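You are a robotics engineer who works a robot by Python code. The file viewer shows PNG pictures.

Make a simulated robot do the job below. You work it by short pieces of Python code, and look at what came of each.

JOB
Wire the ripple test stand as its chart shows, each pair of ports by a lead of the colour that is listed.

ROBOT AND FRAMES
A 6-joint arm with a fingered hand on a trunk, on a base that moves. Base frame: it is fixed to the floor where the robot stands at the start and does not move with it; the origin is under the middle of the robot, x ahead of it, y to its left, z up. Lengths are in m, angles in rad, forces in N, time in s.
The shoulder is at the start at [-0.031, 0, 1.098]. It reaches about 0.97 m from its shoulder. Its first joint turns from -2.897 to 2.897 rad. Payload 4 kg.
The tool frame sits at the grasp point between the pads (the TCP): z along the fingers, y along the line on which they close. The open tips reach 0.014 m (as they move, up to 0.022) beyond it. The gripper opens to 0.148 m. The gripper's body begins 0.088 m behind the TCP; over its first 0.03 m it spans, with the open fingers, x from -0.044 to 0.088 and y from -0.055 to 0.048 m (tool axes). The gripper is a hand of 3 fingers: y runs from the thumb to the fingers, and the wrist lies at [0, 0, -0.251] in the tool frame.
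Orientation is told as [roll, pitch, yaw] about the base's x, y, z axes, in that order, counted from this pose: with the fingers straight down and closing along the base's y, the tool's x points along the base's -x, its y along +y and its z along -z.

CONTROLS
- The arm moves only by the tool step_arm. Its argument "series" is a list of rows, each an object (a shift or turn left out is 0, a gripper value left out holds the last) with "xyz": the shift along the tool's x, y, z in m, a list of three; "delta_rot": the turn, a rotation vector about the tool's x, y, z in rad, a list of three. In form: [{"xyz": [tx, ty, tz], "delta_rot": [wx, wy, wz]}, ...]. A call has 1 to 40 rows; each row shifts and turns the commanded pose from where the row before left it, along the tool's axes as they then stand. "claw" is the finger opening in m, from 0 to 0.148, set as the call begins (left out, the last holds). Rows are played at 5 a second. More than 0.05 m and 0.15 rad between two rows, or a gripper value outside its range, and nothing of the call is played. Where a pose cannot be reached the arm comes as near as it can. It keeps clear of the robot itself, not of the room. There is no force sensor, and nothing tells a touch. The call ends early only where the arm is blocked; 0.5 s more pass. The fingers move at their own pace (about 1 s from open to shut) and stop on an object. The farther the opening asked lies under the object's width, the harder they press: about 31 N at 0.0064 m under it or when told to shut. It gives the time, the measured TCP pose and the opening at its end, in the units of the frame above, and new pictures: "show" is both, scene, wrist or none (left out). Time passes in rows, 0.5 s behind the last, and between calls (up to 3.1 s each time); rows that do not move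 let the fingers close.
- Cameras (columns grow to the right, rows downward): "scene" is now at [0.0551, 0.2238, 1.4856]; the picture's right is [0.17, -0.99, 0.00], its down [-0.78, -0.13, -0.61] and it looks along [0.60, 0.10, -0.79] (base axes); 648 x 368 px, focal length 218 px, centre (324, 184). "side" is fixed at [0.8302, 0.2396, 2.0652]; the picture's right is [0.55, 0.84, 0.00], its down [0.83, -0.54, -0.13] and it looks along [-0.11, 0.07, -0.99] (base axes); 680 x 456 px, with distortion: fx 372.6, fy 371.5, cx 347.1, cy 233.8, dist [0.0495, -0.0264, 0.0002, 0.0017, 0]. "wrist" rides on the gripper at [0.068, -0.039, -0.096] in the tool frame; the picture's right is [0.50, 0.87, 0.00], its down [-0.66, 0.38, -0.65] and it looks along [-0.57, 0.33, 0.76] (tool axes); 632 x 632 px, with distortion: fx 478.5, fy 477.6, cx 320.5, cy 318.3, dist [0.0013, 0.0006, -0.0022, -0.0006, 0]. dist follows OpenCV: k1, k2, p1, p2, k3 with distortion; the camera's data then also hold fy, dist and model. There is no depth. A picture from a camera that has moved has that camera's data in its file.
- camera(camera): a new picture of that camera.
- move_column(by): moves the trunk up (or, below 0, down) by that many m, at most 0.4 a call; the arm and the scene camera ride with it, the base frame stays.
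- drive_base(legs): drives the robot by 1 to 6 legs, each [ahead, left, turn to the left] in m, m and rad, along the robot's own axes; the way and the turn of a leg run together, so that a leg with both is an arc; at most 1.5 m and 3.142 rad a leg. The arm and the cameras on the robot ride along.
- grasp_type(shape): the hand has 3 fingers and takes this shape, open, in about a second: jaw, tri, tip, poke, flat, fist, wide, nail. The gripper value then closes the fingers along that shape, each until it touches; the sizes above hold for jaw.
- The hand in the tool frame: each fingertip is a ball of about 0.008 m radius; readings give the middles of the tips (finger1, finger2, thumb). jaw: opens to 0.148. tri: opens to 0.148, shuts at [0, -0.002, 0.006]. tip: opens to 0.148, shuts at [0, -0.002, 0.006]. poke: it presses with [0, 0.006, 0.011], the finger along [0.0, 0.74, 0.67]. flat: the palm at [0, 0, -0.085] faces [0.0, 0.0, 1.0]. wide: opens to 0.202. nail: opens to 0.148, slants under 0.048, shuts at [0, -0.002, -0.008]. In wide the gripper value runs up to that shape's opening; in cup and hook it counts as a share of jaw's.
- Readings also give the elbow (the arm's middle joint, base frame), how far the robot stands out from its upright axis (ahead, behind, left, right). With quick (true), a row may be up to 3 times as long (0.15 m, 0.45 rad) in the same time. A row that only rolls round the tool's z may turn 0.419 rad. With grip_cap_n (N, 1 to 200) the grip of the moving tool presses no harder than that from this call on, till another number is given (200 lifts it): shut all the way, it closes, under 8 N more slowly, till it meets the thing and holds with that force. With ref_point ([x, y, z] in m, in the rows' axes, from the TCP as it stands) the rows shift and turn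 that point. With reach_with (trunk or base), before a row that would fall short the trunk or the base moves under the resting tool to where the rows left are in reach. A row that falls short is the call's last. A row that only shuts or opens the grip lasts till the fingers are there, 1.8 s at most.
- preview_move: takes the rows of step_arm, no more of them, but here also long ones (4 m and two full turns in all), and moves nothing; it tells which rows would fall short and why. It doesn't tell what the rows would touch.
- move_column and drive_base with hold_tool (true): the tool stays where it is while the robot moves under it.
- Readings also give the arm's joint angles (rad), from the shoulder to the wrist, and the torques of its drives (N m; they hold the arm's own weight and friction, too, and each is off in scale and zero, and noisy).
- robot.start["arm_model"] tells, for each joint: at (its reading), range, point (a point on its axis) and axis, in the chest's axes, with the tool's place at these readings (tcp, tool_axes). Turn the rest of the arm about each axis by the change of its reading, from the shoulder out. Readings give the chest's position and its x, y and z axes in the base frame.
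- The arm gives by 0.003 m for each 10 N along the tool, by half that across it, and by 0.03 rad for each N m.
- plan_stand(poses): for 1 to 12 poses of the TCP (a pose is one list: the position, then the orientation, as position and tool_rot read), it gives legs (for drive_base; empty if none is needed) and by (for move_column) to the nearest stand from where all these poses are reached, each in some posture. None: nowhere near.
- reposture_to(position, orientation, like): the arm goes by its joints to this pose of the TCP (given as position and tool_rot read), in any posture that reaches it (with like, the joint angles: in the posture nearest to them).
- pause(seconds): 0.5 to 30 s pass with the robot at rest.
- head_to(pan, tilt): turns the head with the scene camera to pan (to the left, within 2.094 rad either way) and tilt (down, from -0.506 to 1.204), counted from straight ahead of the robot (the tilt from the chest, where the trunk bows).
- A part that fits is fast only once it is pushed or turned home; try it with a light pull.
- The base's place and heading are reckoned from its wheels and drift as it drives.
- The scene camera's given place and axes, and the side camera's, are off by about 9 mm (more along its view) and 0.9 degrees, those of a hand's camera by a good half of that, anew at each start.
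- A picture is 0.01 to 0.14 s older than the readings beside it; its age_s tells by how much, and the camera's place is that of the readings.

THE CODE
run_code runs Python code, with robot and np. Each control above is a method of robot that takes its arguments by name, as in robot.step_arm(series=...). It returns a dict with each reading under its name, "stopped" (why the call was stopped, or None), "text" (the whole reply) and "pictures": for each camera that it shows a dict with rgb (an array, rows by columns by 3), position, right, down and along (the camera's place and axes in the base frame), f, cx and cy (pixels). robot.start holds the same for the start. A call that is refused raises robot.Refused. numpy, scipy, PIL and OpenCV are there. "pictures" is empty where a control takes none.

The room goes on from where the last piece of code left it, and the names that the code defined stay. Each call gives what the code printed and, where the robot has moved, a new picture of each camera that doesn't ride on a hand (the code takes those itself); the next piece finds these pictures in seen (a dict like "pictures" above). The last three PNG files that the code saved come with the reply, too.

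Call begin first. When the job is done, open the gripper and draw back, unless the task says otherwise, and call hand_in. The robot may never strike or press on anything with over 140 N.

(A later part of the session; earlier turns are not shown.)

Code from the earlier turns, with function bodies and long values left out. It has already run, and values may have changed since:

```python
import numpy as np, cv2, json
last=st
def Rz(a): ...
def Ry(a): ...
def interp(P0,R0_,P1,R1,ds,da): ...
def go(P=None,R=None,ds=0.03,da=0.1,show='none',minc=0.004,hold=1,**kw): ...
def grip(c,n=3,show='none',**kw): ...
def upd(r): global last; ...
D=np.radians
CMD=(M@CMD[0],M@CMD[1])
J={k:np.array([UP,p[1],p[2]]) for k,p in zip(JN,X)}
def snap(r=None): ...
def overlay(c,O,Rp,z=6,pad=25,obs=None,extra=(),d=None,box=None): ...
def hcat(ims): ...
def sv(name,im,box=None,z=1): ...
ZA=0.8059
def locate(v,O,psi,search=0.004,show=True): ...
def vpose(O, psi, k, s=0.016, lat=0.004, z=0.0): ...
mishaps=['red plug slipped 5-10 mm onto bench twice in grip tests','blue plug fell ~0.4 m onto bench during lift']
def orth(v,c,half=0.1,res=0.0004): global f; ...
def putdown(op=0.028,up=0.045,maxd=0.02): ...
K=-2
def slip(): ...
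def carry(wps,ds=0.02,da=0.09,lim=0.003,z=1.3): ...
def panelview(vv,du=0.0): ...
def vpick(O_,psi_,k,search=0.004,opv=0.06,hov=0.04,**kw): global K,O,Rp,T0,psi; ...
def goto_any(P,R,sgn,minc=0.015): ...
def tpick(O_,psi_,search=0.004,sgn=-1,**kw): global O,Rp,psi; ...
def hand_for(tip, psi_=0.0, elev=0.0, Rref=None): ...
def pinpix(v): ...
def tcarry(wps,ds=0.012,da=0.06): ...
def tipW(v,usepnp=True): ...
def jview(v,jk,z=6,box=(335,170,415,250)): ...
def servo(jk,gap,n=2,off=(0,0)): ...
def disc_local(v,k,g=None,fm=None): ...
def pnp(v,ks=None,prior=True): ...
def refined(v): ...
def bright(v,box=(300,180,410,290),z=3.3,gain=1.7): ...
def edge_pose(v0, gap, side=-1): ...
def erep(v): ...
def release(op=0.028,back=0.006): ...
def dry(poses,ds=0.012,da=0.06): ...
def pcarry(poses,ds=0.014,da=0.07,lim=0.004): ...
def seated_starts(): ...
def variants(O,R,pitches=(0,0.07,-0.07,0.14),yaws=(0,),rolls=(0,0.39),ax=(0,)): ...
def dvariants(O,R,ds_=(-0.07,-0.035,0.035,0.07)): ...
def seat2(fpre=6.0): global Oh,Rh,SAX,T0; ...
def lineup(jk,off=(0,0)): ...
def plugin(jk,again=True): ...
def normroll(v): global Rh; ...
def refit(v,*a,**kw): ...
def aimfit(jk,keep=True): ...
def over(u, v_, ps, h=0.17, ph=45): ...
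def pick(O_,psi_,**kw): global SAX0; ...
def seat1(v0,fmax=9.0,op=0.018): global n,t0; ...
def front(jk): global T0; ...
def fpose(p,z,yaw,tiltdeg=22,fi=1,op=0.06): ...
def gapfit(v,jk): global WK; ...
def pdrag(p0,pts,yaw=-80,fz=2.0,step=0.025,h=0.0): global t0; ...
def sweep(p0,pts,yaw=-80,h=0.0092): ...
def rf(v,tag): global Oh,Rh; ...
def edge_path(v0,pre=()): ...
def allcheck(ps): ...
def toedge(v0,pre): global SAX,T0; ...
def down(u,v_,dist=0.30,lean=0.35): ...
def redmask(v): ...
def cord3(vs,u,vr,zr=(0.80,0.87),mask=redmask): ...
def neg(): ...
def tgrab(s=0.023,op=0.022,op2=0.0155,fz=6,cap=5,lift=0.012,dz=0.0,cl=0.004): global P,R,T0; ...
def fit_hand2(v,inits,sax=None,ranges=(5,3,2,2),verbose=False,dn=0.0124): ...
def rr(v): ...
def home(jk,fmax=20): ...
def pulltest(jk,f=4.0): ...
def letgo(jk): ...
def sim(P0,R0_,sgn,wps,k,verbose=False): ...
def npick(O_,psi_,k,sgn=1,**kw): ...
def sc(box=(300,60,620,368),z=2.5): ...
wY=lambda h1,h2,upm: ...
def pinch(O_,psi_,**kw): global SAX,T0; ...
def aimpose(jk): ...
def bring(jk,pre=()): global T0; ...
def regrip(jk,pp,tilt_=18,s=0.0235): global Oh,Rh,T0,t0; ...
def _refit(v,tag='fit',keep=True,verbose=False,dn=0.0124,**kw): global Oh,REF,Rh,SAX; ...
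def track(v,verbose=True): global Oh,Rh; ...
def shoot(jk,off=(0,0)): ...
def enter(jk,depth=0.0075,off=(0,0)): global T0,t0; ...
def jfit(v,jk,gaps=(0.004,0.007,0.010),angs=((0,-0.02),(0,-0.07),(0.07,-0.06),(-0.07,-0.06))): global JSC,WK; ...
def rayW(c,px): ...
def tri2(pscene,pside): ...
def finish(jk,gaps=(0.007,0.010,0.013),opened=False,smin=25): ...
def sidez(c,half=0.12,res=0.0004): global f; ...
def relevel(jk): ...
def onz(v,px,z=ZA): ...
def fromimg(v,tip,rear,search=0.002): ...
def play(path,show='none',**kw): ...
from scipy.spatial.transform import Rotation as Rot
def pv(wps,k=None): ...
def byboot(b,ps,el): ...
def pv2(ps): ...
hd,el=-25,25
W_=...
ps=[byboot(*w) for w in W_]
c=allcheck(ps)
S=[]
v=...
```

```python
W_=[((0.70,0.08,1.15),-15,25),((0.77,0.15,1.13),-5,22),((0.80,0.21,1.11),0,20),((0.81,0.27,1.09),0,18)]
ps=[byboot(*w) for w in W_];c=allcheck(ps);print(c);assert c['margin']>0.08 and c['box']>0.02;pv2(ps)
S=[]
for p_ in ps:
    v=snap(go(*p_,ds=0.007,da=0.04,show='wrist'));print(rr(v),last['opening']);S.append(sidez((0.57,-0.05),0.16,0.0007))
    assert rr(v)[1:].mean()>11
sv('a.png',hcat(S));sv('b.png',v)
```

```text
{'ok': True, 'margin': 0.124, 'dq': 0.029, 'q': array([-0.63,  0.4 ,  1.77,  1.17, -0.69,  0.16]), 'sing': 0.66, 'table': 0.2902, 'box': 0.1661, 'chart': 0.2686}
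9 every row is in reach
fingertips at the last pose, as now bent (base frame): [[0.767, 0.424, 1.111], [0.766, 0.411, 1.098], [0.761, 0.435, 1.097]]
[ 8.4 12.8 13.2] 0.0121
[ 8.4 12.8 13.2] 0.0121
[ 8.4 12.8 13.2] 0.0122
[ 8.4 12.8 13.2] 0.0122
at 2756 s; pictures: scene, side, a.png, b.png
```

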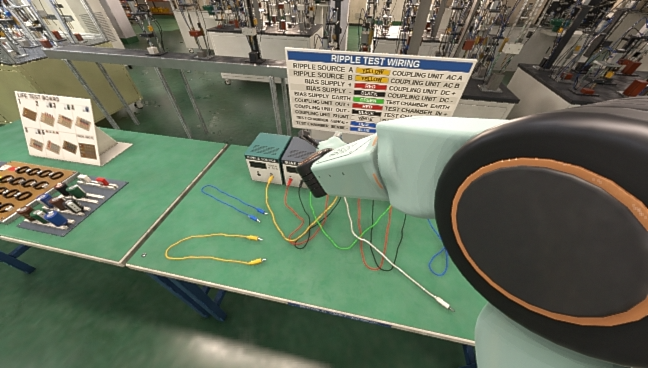

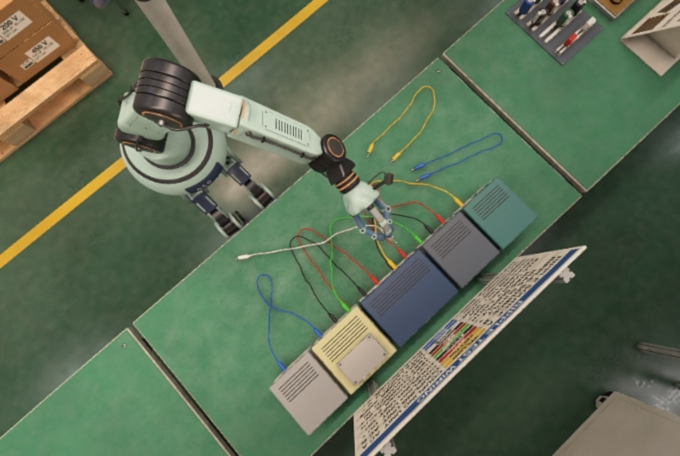

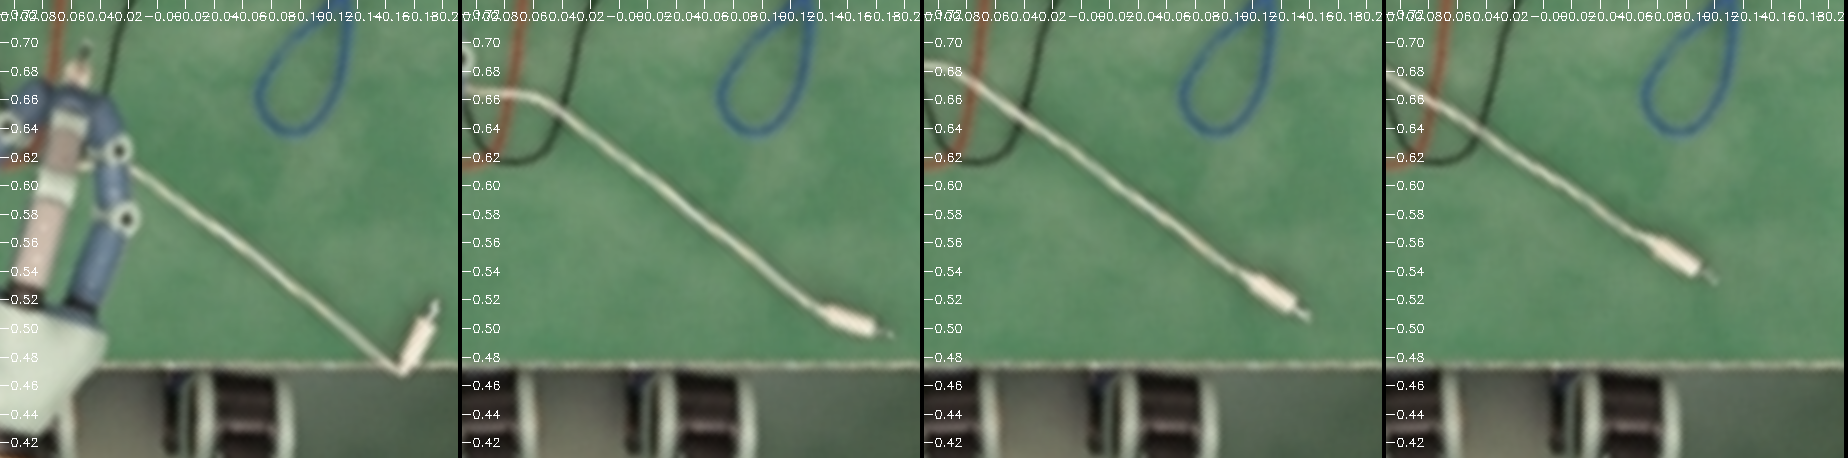

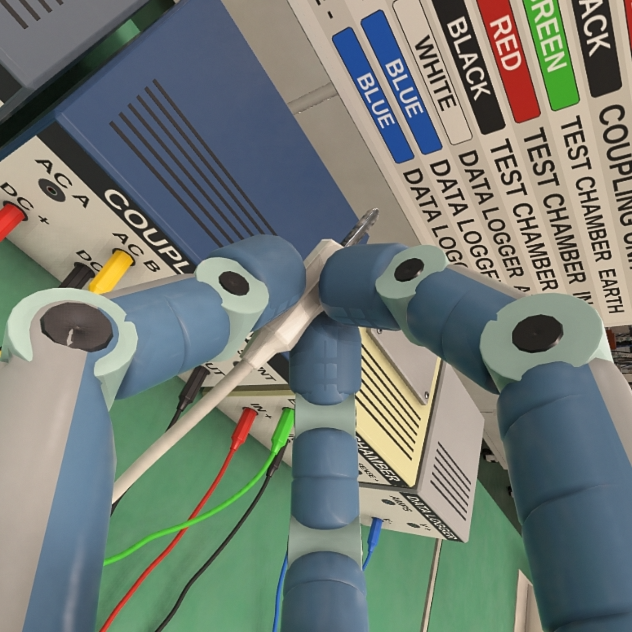

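```python
W_=[((0.73,0.33,1.03),0,12),((0.68,0.33,0.95),-5,5),((0.70,0.22,0.915),-5,0)]
ps=[byboot(*w) for w in W_]+[hand_for(aimpose('SH'))];c=allcheck(ps);print(c);assert c['margin']>0.05 and c['box']>0.02;pv2(ps)
for p_ in ps:
    v=snap(go(*p_,ds=0.009,da=0.04,show='wrist',minc=-0.004));print(rr(v),last['opening'])
i=refit(v,pitches=(0,0.05,0.1,-0.04),rolls=(0,),dn=0.0128)
i2=relevel('SH');i2=relevel('SH')
sv('a.png',hcat([sidez((0.62,0.08),0.22,0.0006),i2]))
```

```text
{'ok': True, 'margin': 0.482, 'dq': 0.056, 'q': array([-0.34,  0.54,  2.06,  0.63, -0.54,  0.69]), 'sing': 0.54, 'table': 0.0813, 'box': 0.1225, 'chart': 0.2763}
11 every row is in reach
fingertips at the last pose, as now bent (base frame): [[0.75, 0.274, 0.901], [0.745, 0.261, 0.889], [0.739, 0.285, 0.888]]
[ 8.4 12.8 13.2] 0.0122
[ 8.4 12.8 12.6] 0.0122
[ 8.4 12.8 12.6] 0.0122
[ 8.4 12.8 12.6] 0.012
fit score 21.2 alt [] tip [14.5  6.1 38.1] tilt 41.4 world [1.7 1. ] tips [[-12.4, 6.5, 15.9], [-21.3, -8.1, 9.3], [-20.6, 12.4, 0.5]]
fit score 21.4 alt [] tip [14.3  6.1 38.5] tilt 41.4 world [-0.  -0.1] tips [[-12.6, -6.6, 16.2], [-21.5, -12.2, 1.2], [-20.7, 8.5, 9.6]]
fit score 20.7 alt [] tip [14.3  6.1 38.4] tilt 41.5 world [-0.1  0. ] tips [[-12.5, -6.5, 16.2], [-21.4, -12.2, 1.2], [-20.6, 8.5, 9.5]]
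at 2770 s; pictures: scene, side, a.png
```

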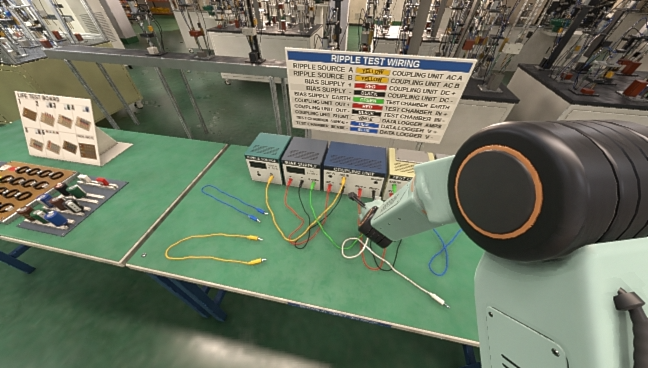

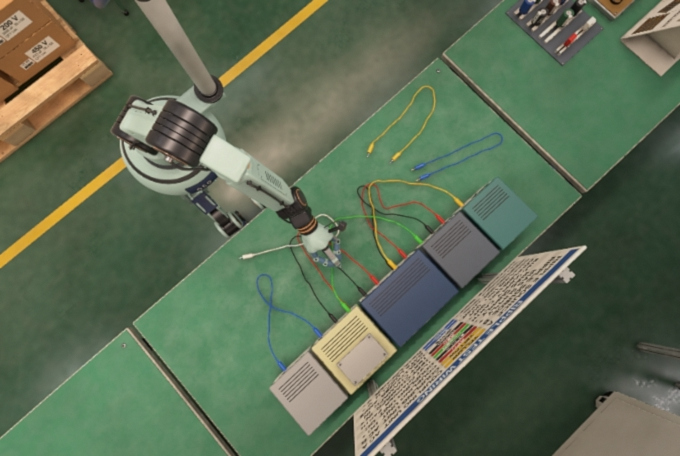

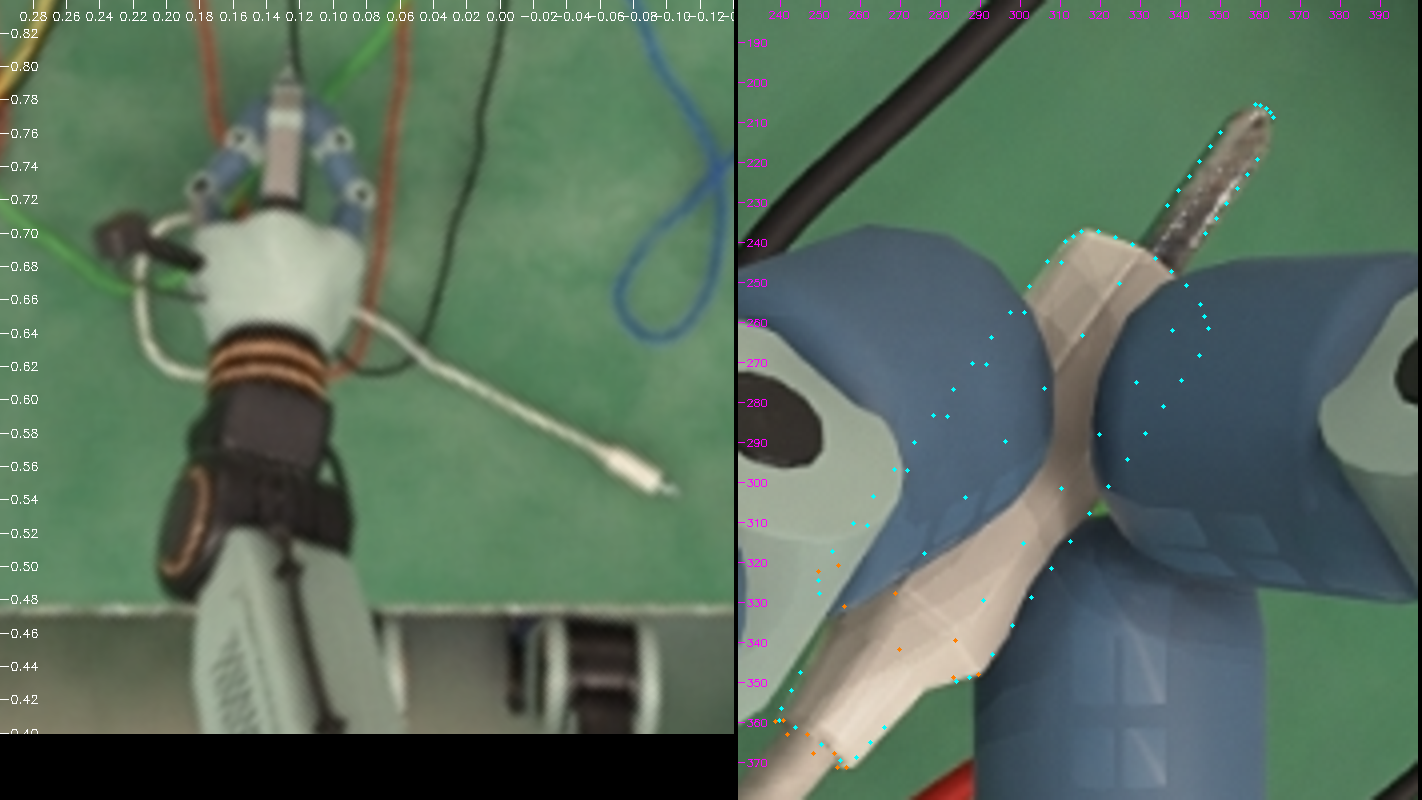

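```python
print(allcheck([hand_for(J['SH']+[0.008,0,0])]))
ok=shoot('SH')
```

```text
{'ok': True, 'margin': 0.559, 'dq': 0.066, 'q': array([-0.28,  0.69,  1.63,  1.08, -0.32,  0.18]), 'sing': 0.32, 'table': 0.0842, 'box': 0.0093, 'chart': 0.1993}
track [ 0.2 -1.   0.4]
[[-8.8, 0.3, -0.3, -0.3, 0.2], [-8.0, 0.9, -0.2, 1.4, 0.2], [-6.8, -0.0, -0.3, 0.6, 0.2], [-5.2, 0.2, -0.4, 0.9, 0.2], [-3.0, -0.4, -0.5, 0.1, 0.2], [-2.0, -0.1, -0.4, 0.3, 0.2], [-0.9, 0.1, -0.3, -0.4, 0.2], [0.2, 0.3, -0.4, -2.9, 0.2], [0.7, 0.4, -0.2, -0.3, 0.4], [0.7, 0.4, -0.2, -1.3, -0.2], [2.5, -0.7, 0.3, 0.9, -0.2], [3.6, -0.7, 0.1, -0.9, 3.3]]
entered False
at 2779 s; pictures: scene, side, b.png, c.png
```

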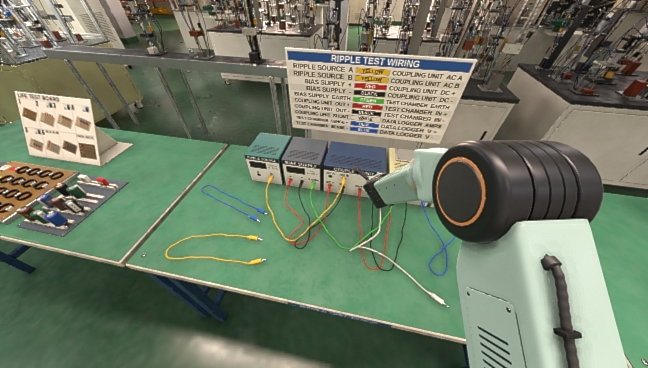

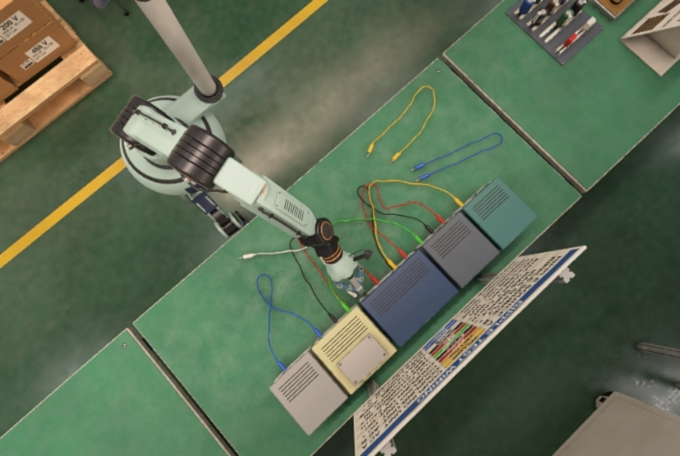

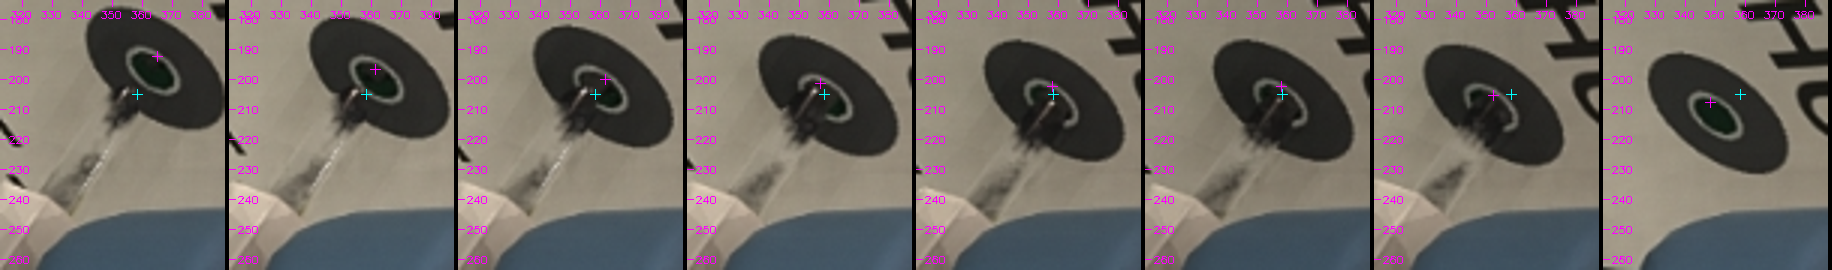

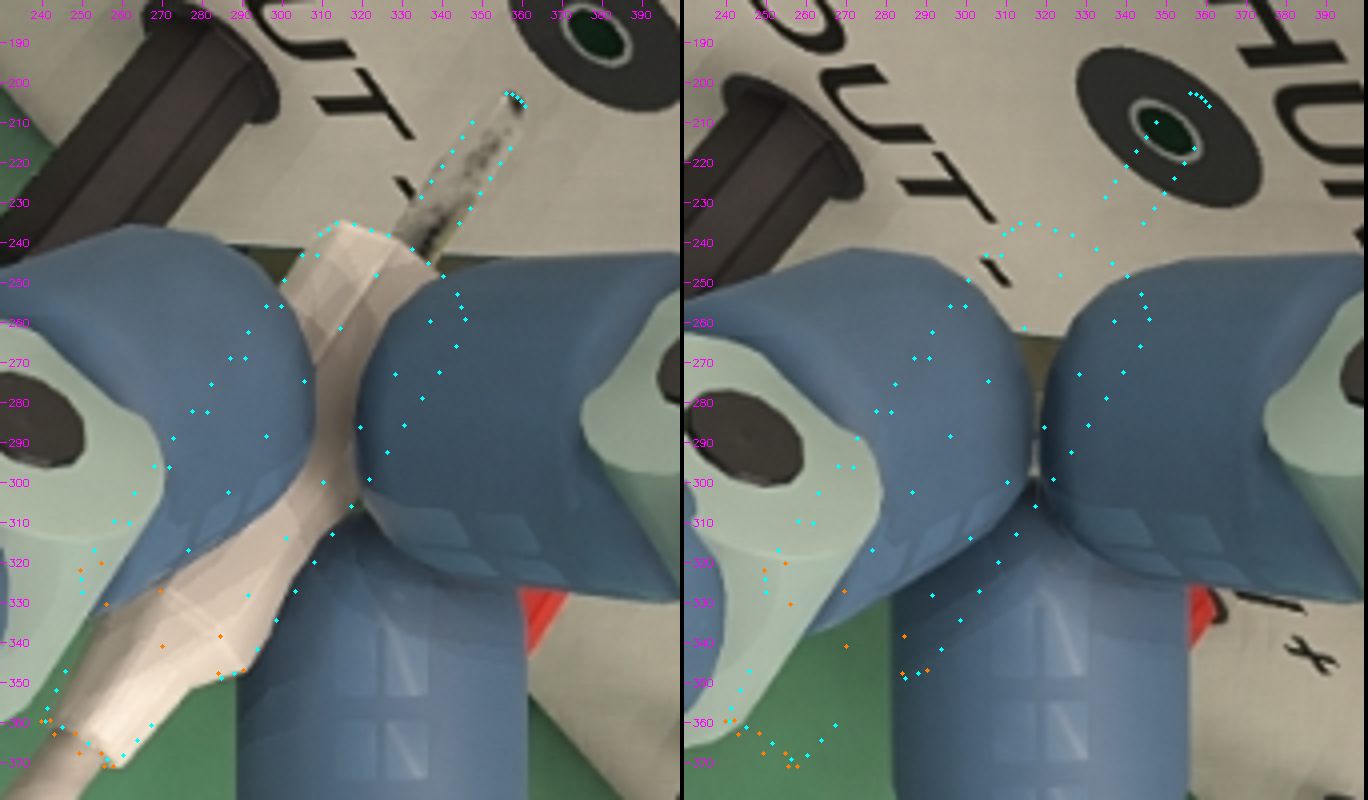

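```python
mishaps.append('white plug popped out of the pinch at SHUNT and fell ~9 cm onto the bench; white cord briefly overhung the front edge')
go(CMD[0]+[-0.03,0,0.03],ds=0.012,minc=-0.004);go([0.74,0.10,1.03]);grip(0.14,n=2,grip_cap_n=200)
v=down(0.80,0.11,0.30,lean=0.45)
v2=down(0.66,0.08,0.33)
sv('a.png',hcat([v['rgb'],orth([v2,v],(0.73,0.08),0.2,0.0004)]))
```

```text
at 2789 s; pictures: scene, side, a.png
```

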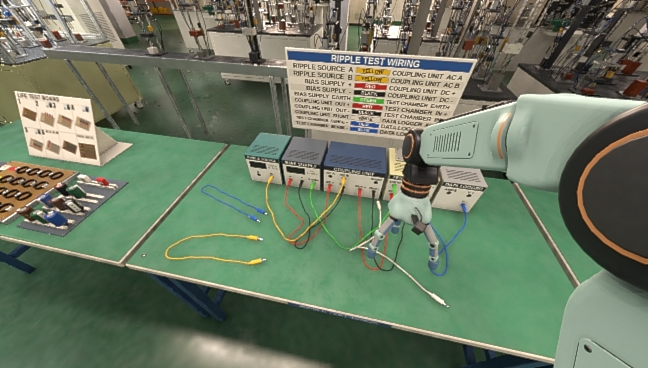

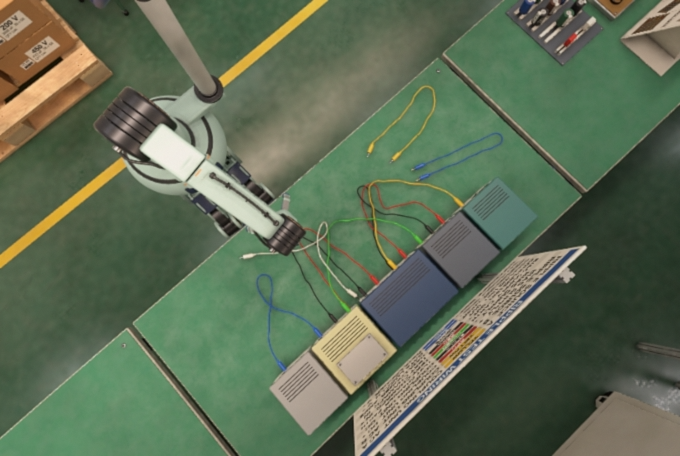

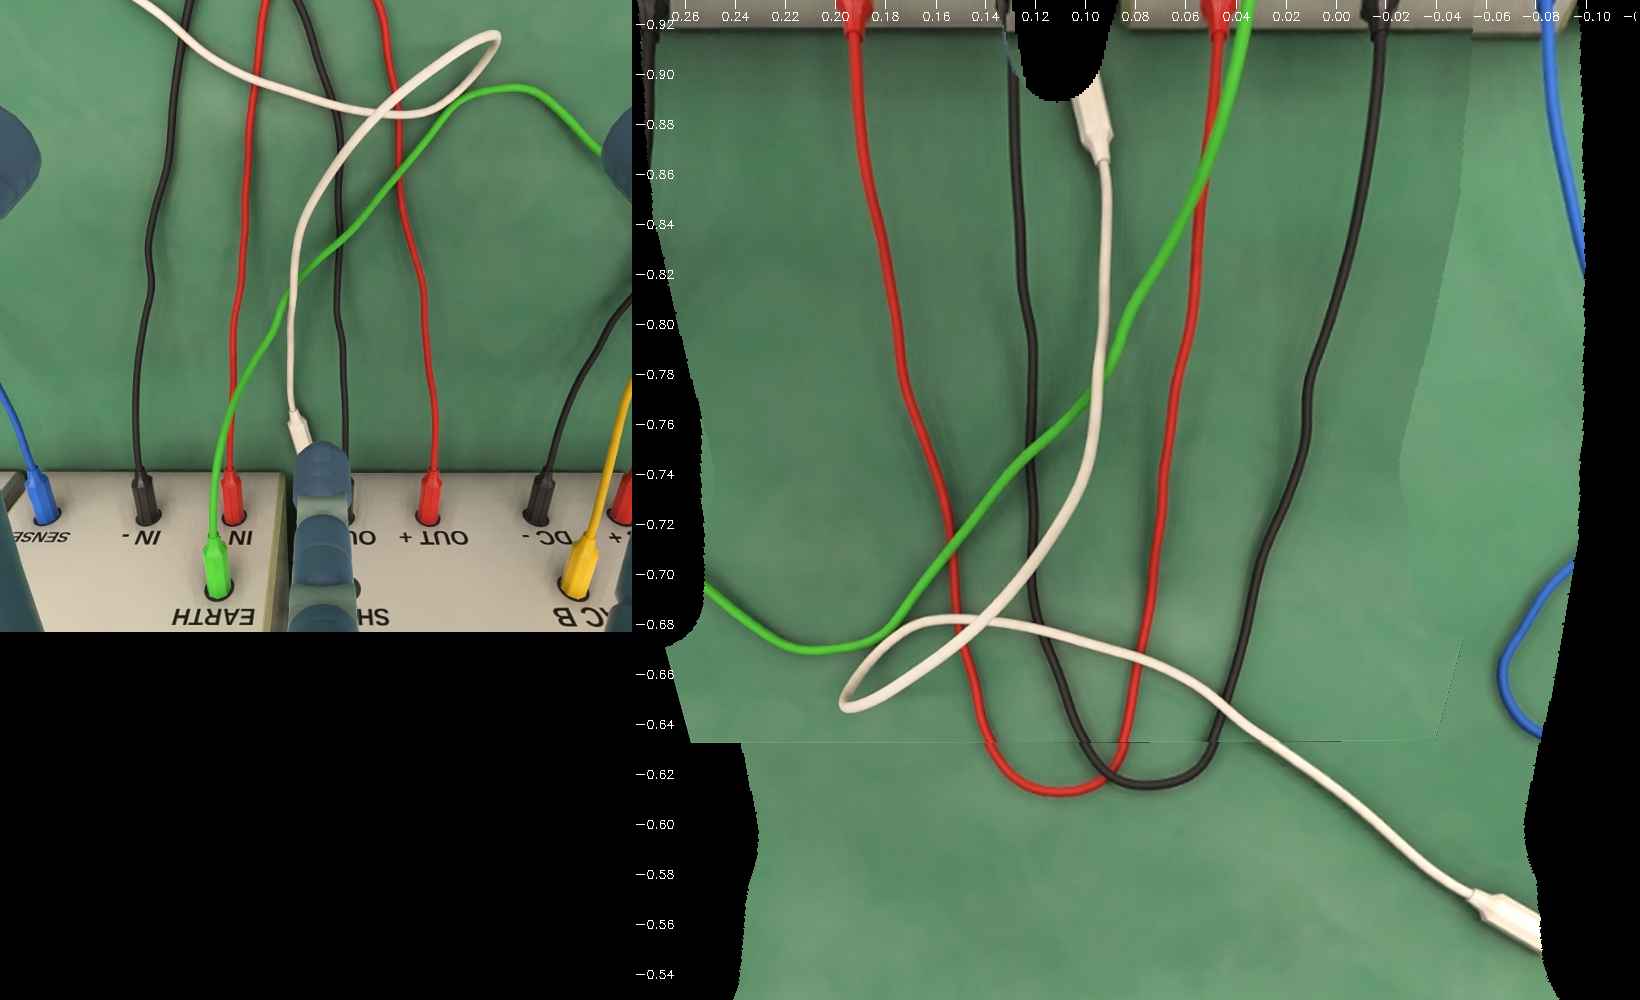

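```python
v=down(0.58,-0.07,0.30)
Ow,psw,Rp_=locate(v,[0.549,-0.088,ZA],D(-120),search=0.005)
sv('a.png',overlay(v,Ow,Rp_,z=3,pad=40))
up_=[((0.575,-0.05,0.89),-110,10),((0.63,0.03,1.02),-70,30),((0.70,0.11,1.15),-20,45),((0.77,0.13,1.28),0,55),((0.80,0.13,1.39),10,55),((0.785,0.13,1.47),10,55),((0.75,0.13,1.535),10,55)]
tr_=[((0.70,-0.08,1.535),-15,55),((0.655,-0.37,1.51),-45,55)]
dn_=[((0.645,-0.38,1.465),-45,55),((0.645,-0.30,1.39),-42,55),((0.65,-0.18,1.27),-35,52),((0.66,-0.10,1.17),-28,48),((0.70,-0.10,1.07),-45,38),((0.705,-0.18,0.96),-70,25),((0.70,-0.27,0.88),-80,10),((0.70,-0.305,0.825),-85,0)]
P0,R0_=vpose(Ow,psw,-1,z=0.02);r_=sim(P0,R0_,1,up_+tr_+dn_,-1,verbose=True);print(r_)
```

```text
plug [ 0.5526 -0.0888  0.8058] psi -119.6 roll 11.0 n 64 cost 17
(0.575, -0.05, 0.89) [-0.    0.32  2.13 -0.29  0.62  1.64] 0.34 0.27
(0.63, 0.03, 1.02) [-0.39  0.19  1.97 -0.71  1.    1.53] 0.34 0.21
(0.7, 0.11, 1.15) [-0.52 -0.02  1.97 -1.04  0.76  1.  ] 0.34 0.2
(0.77, 0.13, 1.28) [-0.4  -0.06  1.73 -0.77  0.53  0.36] 0.34 0.2
(0.8, 0.13, 1.39) [-0.29  0.    1.32 -0.18  0.72 -0.36] 0.34 0.2
(0.785, 0.13, 1.47) [-0.31  0.04  1.03 -0.17  0.97 -0.39] 0.34 0.2
(0.75, 0.13, 1.535) [-0.36  0.08  0.76 -0.19  1.21 -0.39] 0.34 0.2
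(0.7, -0.08, 1.535) [ 0.07 -0.13  1.02 -0.17  1.15 -0.34] 0.34 0.2
(0.655, -0.37, 1.51) [ 0.72  0.07  0.89  0.    1.11 -0.4 ] 0.34 0.2
(0.645, -0.38, 1.465) [ 0.75 -0.02  1.16  0.03  0.93 -0.43] 0.34 0.2
(0.645, -0.3, 1.39) [ 0.56 -0.22  1.59 -0.16  0.7  -0.23] 0.34 0.2
(0.65, -0.18, 1.27) [ 0.22 -0.33  2.   -0.59  0.54  0.28] 0.34 0.2
(0.66, -0.1, 1.17) [ 0.01 -0.26  2.19 -0.93  0.45  0.69] 0.34 0.2
(0.7, -0.1, 1.07) [-0.05  0.07  2.02 -0.92  0.62  1.01] 0.34 0.2
(0.705, -0.18, 0.96) [ 0.15  0.38  1.81 -0.6   0.67  1.01] 0.34 0.2
(0.7, -0.27, 0.88) [ 0.41  0.62  1.59 -0.13  0.7   0.57] 0.34 0.2
(0.7, -0.305, 0.825) [0.52 0.81 1.4  0.11 0.81 0.38] 0.34 0.2
{'m': 0.34, 'sing': 0.41, 'head': 0.2, 'dq': 0.21, 'cl': 0.162}
at 2791 s; pictures: scene, side, a.png
```

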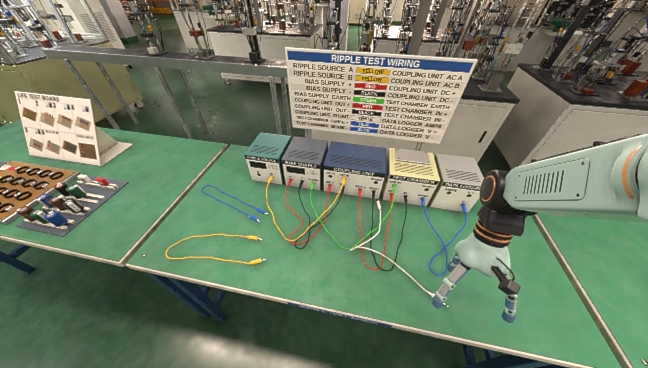

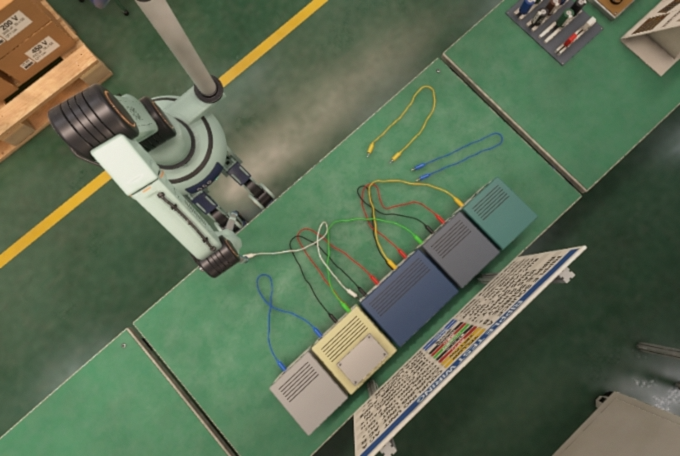

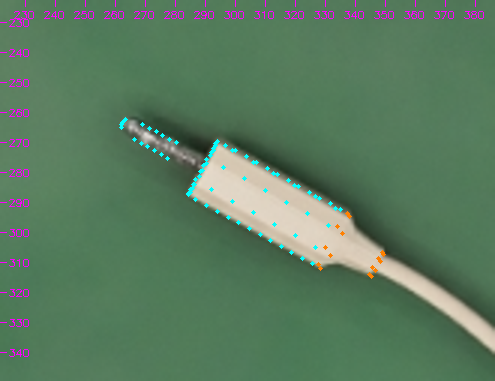

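```python
ims=npick(Ow,psw,-1,search=0.002)
sv('a.png',hcat(ims));print(rr(snap()),last['opening'])
assert 0.0148<last['opening']<0.02
S=[]
ims=carry(up_[:3],ds=0.014,da=0.07);S.append(sidez((0.76,0.10),0.17,0.0007))
if slip()<0.003: ims+=carry(up_[3:4],ds=0.011,da=0.07);S.append(sc((320,170,460,290),4))
if slip()<0.003: ims+=carry(up_[4:5],ds=0.009,da=0.07);S.append(sc((320,170,460,290),4))
sv('b.png',hcat(S))
```

```text
plug [ 0.5527 -0.089   0.806 ] psi -120.1 roll 1.0 n 56 cost 9
down op 0.0255 err [-1.6 -0.9 -1.5] tq [0.59, -14.25, 0.84, -1.89, -0.02, 0.03, -0.16] [[-12.5, 14.6, 1.3], [3.2, -15.2, 1.5], [-31.4, -15.1, 0.9]]
shut op 0.018 err [-1.1 -0.8 -1.4] tq [0.04, -14.99, 0.75, -2.22, 0.01, 0.13, -0.14] [[-14.5, 12.5, 1.7], [-0.9, -12.7, 1.5], [-27.0, -12.5, 1.9]]
up op 0.0173 err [-1.6 -1.9 17.8] tq [0.66, -15.07, 0.82, -3.53, -0.05, 0.09, -0.15] [[-12.5, 11.9, 21.3], [0.3, -12.5, 20.6], [-25.7, -13.2, 20.7]]
[16.3 15.1 15.8] 0.0173
[ 0.57 -0.05  0.89] slip 0.5 op 0.0177 q [-0.    0.32  2.13 -0.29  0.62  1.65]
[0.63 0.03 1.02] slip 0.5 op 0.0178 q [-0.39  0.19  1.97 -0.71  1.    1.54]
[0.7  0.11 1.15] slip 0.5 op 0.0178 q [-0.52 -0.02  1.97 -1.04  0.76  1.01]
[0.77 0.13 1.28] slip 0.5 op 0.0178 q [-0.4  -0.06  1.72 -0.77  0.53  0.36]
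[0.8  0.13 1.39] slip 0.5 op 0.0178 q [-0.29 -0.    1.34 -0.18  0.7  -0.36]
at 2827 s; pictures: scene, side, a.png, b.png
```

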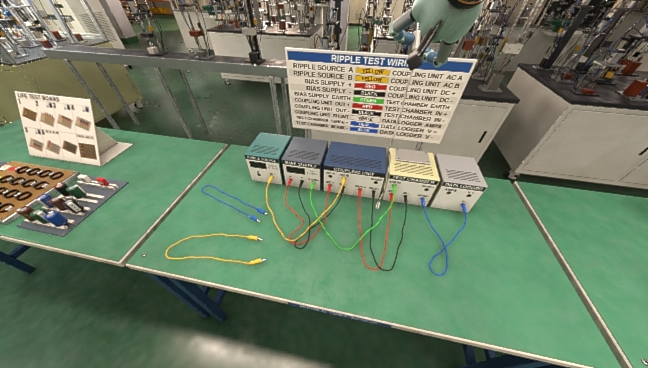

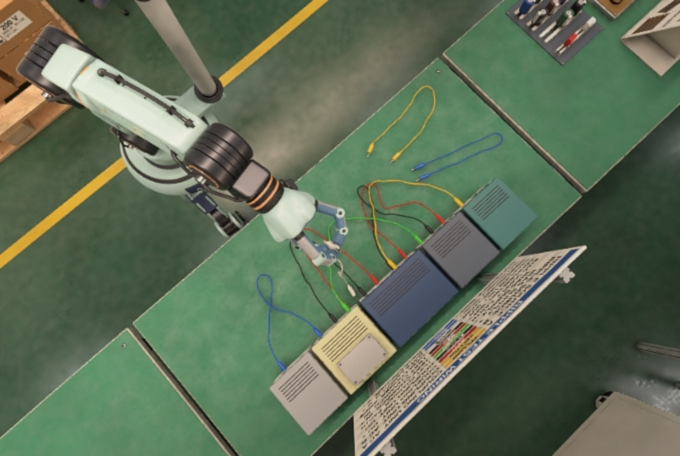

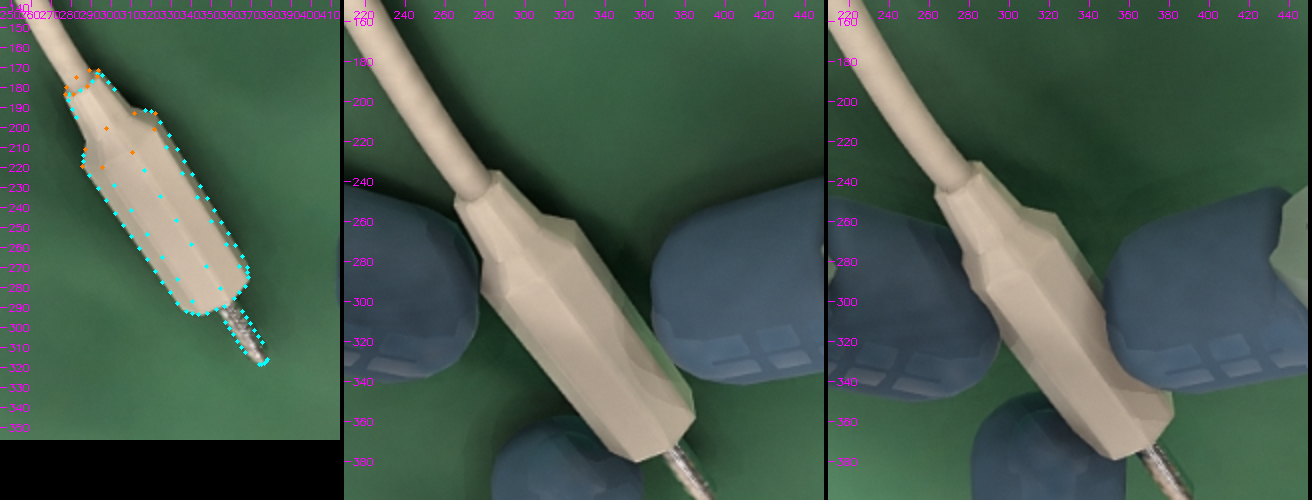

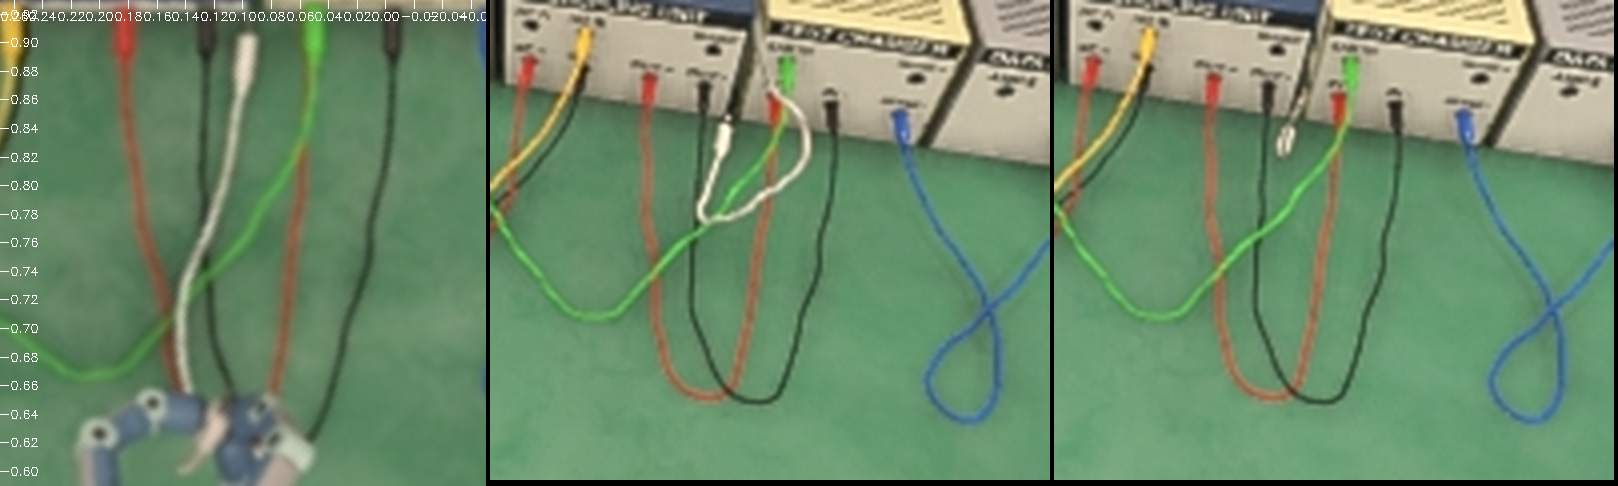

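```python
S=[]
ims=carry([((0.80,0.13,1.44),10,55)],ds=0.006,da=0.07);S.append(sc((320,150,460,290),4))
if slip()<0.003: ims+=carry([((0.79,0.13,1.49),10,55)],ds=0.006,da=0.07);S.append(sc((320,150,460,290),4))
if slip()<0.003: ims+=carry([((0.75,0.13,1.54),10,55)],ds=0.008,da=0.07);upd(robot.pause(seconds=1.5));S.append(sc((320,150,460,290),4))
sv('b.png',hcat(S))
```

```text
[0.8  0.13 1.44] slip 0.5 op 0.0178 q [-0.29  0.04  1.13 -0.16  0.86 -0.39]
[0.79 0.13 1.49] slip 0.5 op 0.0178 q [-0.31  0.09  0.9  -0.16  1.04 -0.41]
[0.75 0.13 1.54] slip 1.4 op 0.0175 q [-0.36  0.1   0.7  -0.19  1.25 -0.4 ]
at 2837 s; pictures: scene, side, b.png
```

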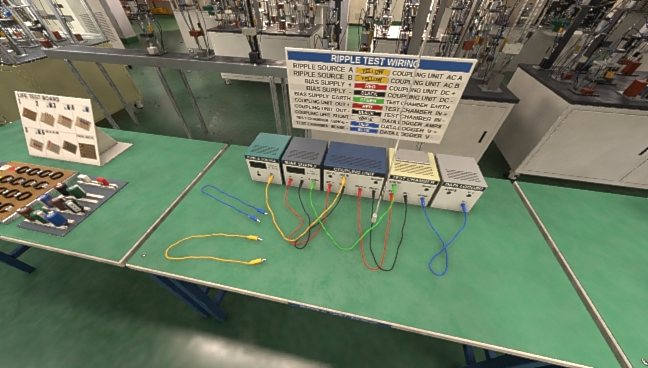

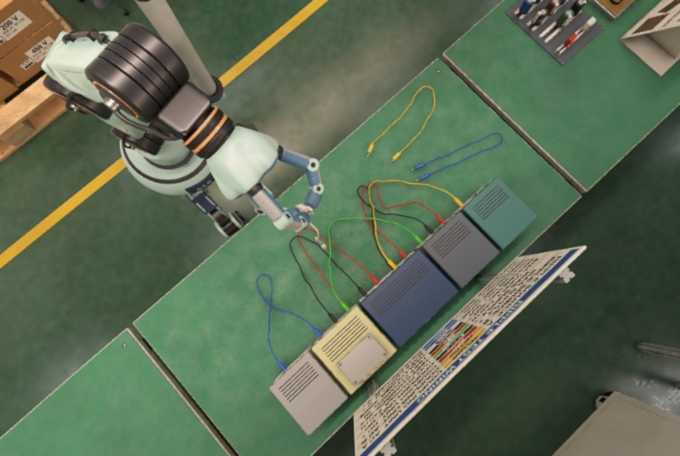

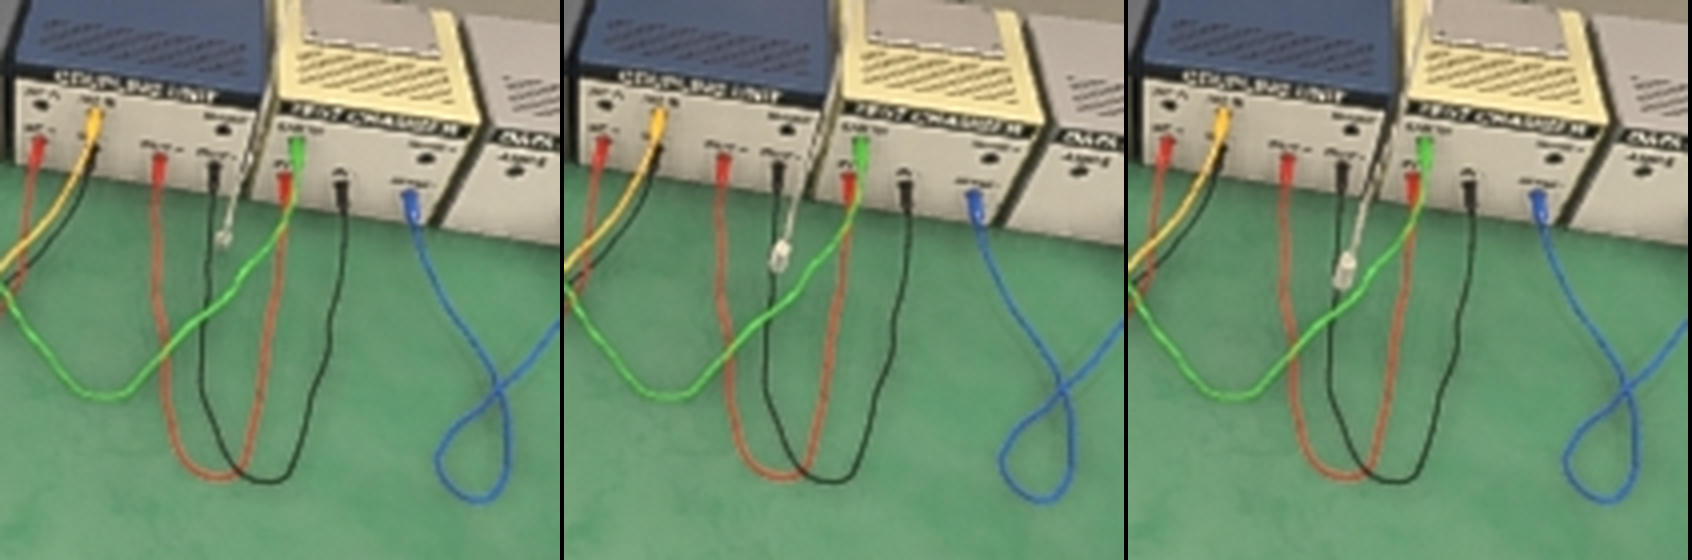

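```python
pv(tr_+dn_[:4])
ims=carry(tr_,ds=0.012,da=0.06);upd(robot.pause(seconds=2));S=[sc((380,160,648,368),2.3)]
assert slip()<0.003
ims+=carry(dn_[:2],ds=0.011);S.append(sc((380,160,648,368),2.3))
ims+=carry(dn_[2:5],ds=0.013);S.append(sc((380,160,648,368),2.3))
sv('b.png',hcat(S))
```

```text
22 every row is in reach
fingertips at the last pose, as now bent (base frame): [[0.67, 0.045, 1.175], [0.671, 0.019, 1.186], [0.654, 0.024, 1.167]]
[ 0.7  -0.08  1.54] slip 1.4 op 0.0172 q [ 0.07 -0.14  1.03 -0.17  1.15 -0.33]
[ 0.66 -0.37  1.51] slip 1.6 op 0.0169 q [ 0.72  0.07  0.89 -0.    1.11 -0.4 ]
[ 0.64 -0.38  1.46] slip 1.6 op 0.0169 q [ 0.75 -0.02  1.16  0.03  0.93 -0.43]
[ 0.64 -0.3   1.39] slip 1.6 op 0.0169 q [ 0.56 -0.22  1.59 -0.16  0.7  -0.23]
[ 0.65 -0.18  1.27] slip 1.6 op 0.0169 q [ 0.22 -0.33  2.   -0.58  0.54  0.27]
[ 0.66 -0.1   1.17] slip 1.6 op 0.0169 q [ 0.01 -0.26  2.18 -0.92  0.44  0.68]
[ 0.7  -0.1   1.07] slip 1.6 op 0.017 q [-0.05  0.08  2.02 -0.93  0.62  1.02]
at 2863 s; pictures: scene, side, b.png
```

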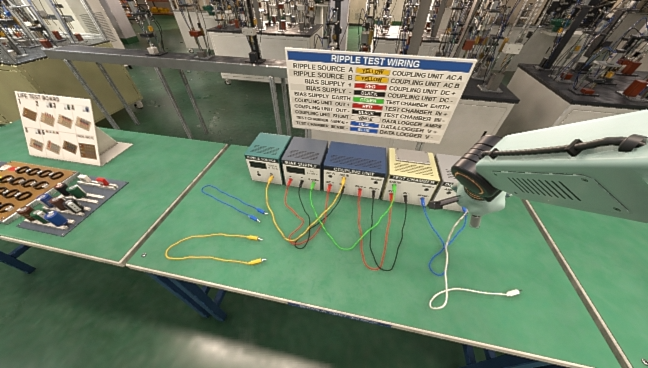

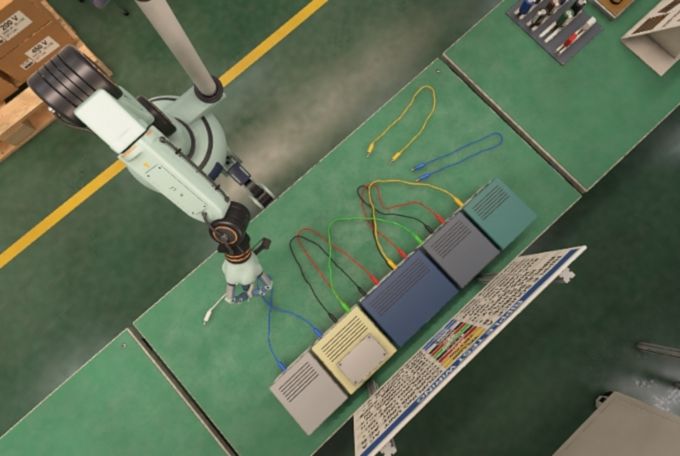

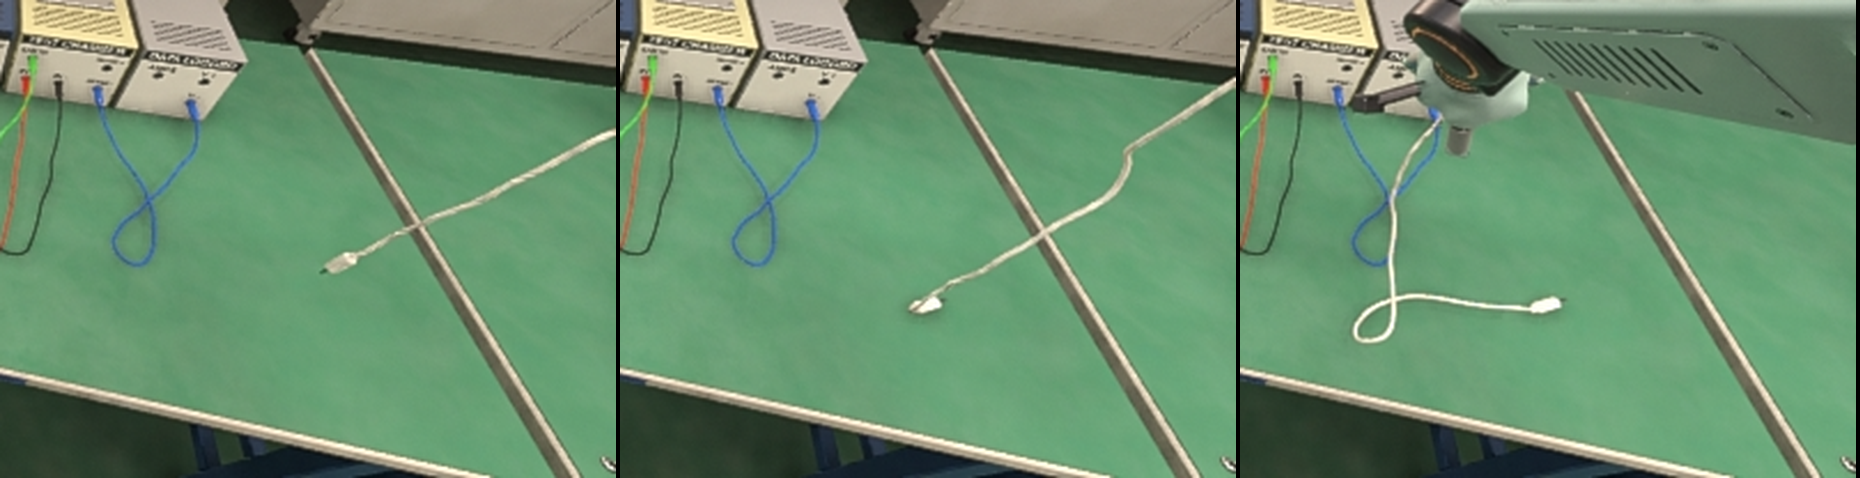

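```python
ws=[((0.635,-0.14,1.02),-60,32),((0.575,-0.22,0.93),-80,18),((0.562,-0.29,0.865),-88,6),((0.562,-0.315,0.825),-90,0)]
print(sim(CMD[0],CMD[1],1,ws,K));pv(ws)
ims=carry(ws,ds=0.011)
v=putdown()
go(CMD[0]+[0.04,0,0.10]);grip(0.14,n=2,grip_cap_n=200)
v=down(0.61,-0.24,0.33)
sv('a.png',hcat([v['rgb'],orth(v,(0.61,-0.22),0.17,0.0005)]))
```

```text
{'m': 0.41, 'sing': 0.48, 'head': 0.23, 'dq': 0.13, 'cl': 0.236}
8 every row is in reach
fingertips at the last pose, as now bent (base frame): [[0.633, -0.199, 0.833], [0.612, -0.215, 0.835], [0.607, -0.192, 0.834]]
[ 0.64 -0.14  1.02] slip 1.6 op 0.017 q [ 0.04  0.08  2.13 -0.85  0.63  1.15]
[ 0.57 -0.22  0.93] slip 1.6 op 0.017 q [ 0.35  0.25  2.13 -0.46  0.5   0.93]
[ 0.56 -0.29  0.86] slip 2.5 op 0.0169 q [0.59 0.47 1.97 0.   0.5  0.43]
[ 0.56 -0.32  0.82] slip 2.5 op 0.017 q [0.67 0.61 1.86 0.19 0.55 0.22]
at 2890 s; pictures: scene, side, a.png
```

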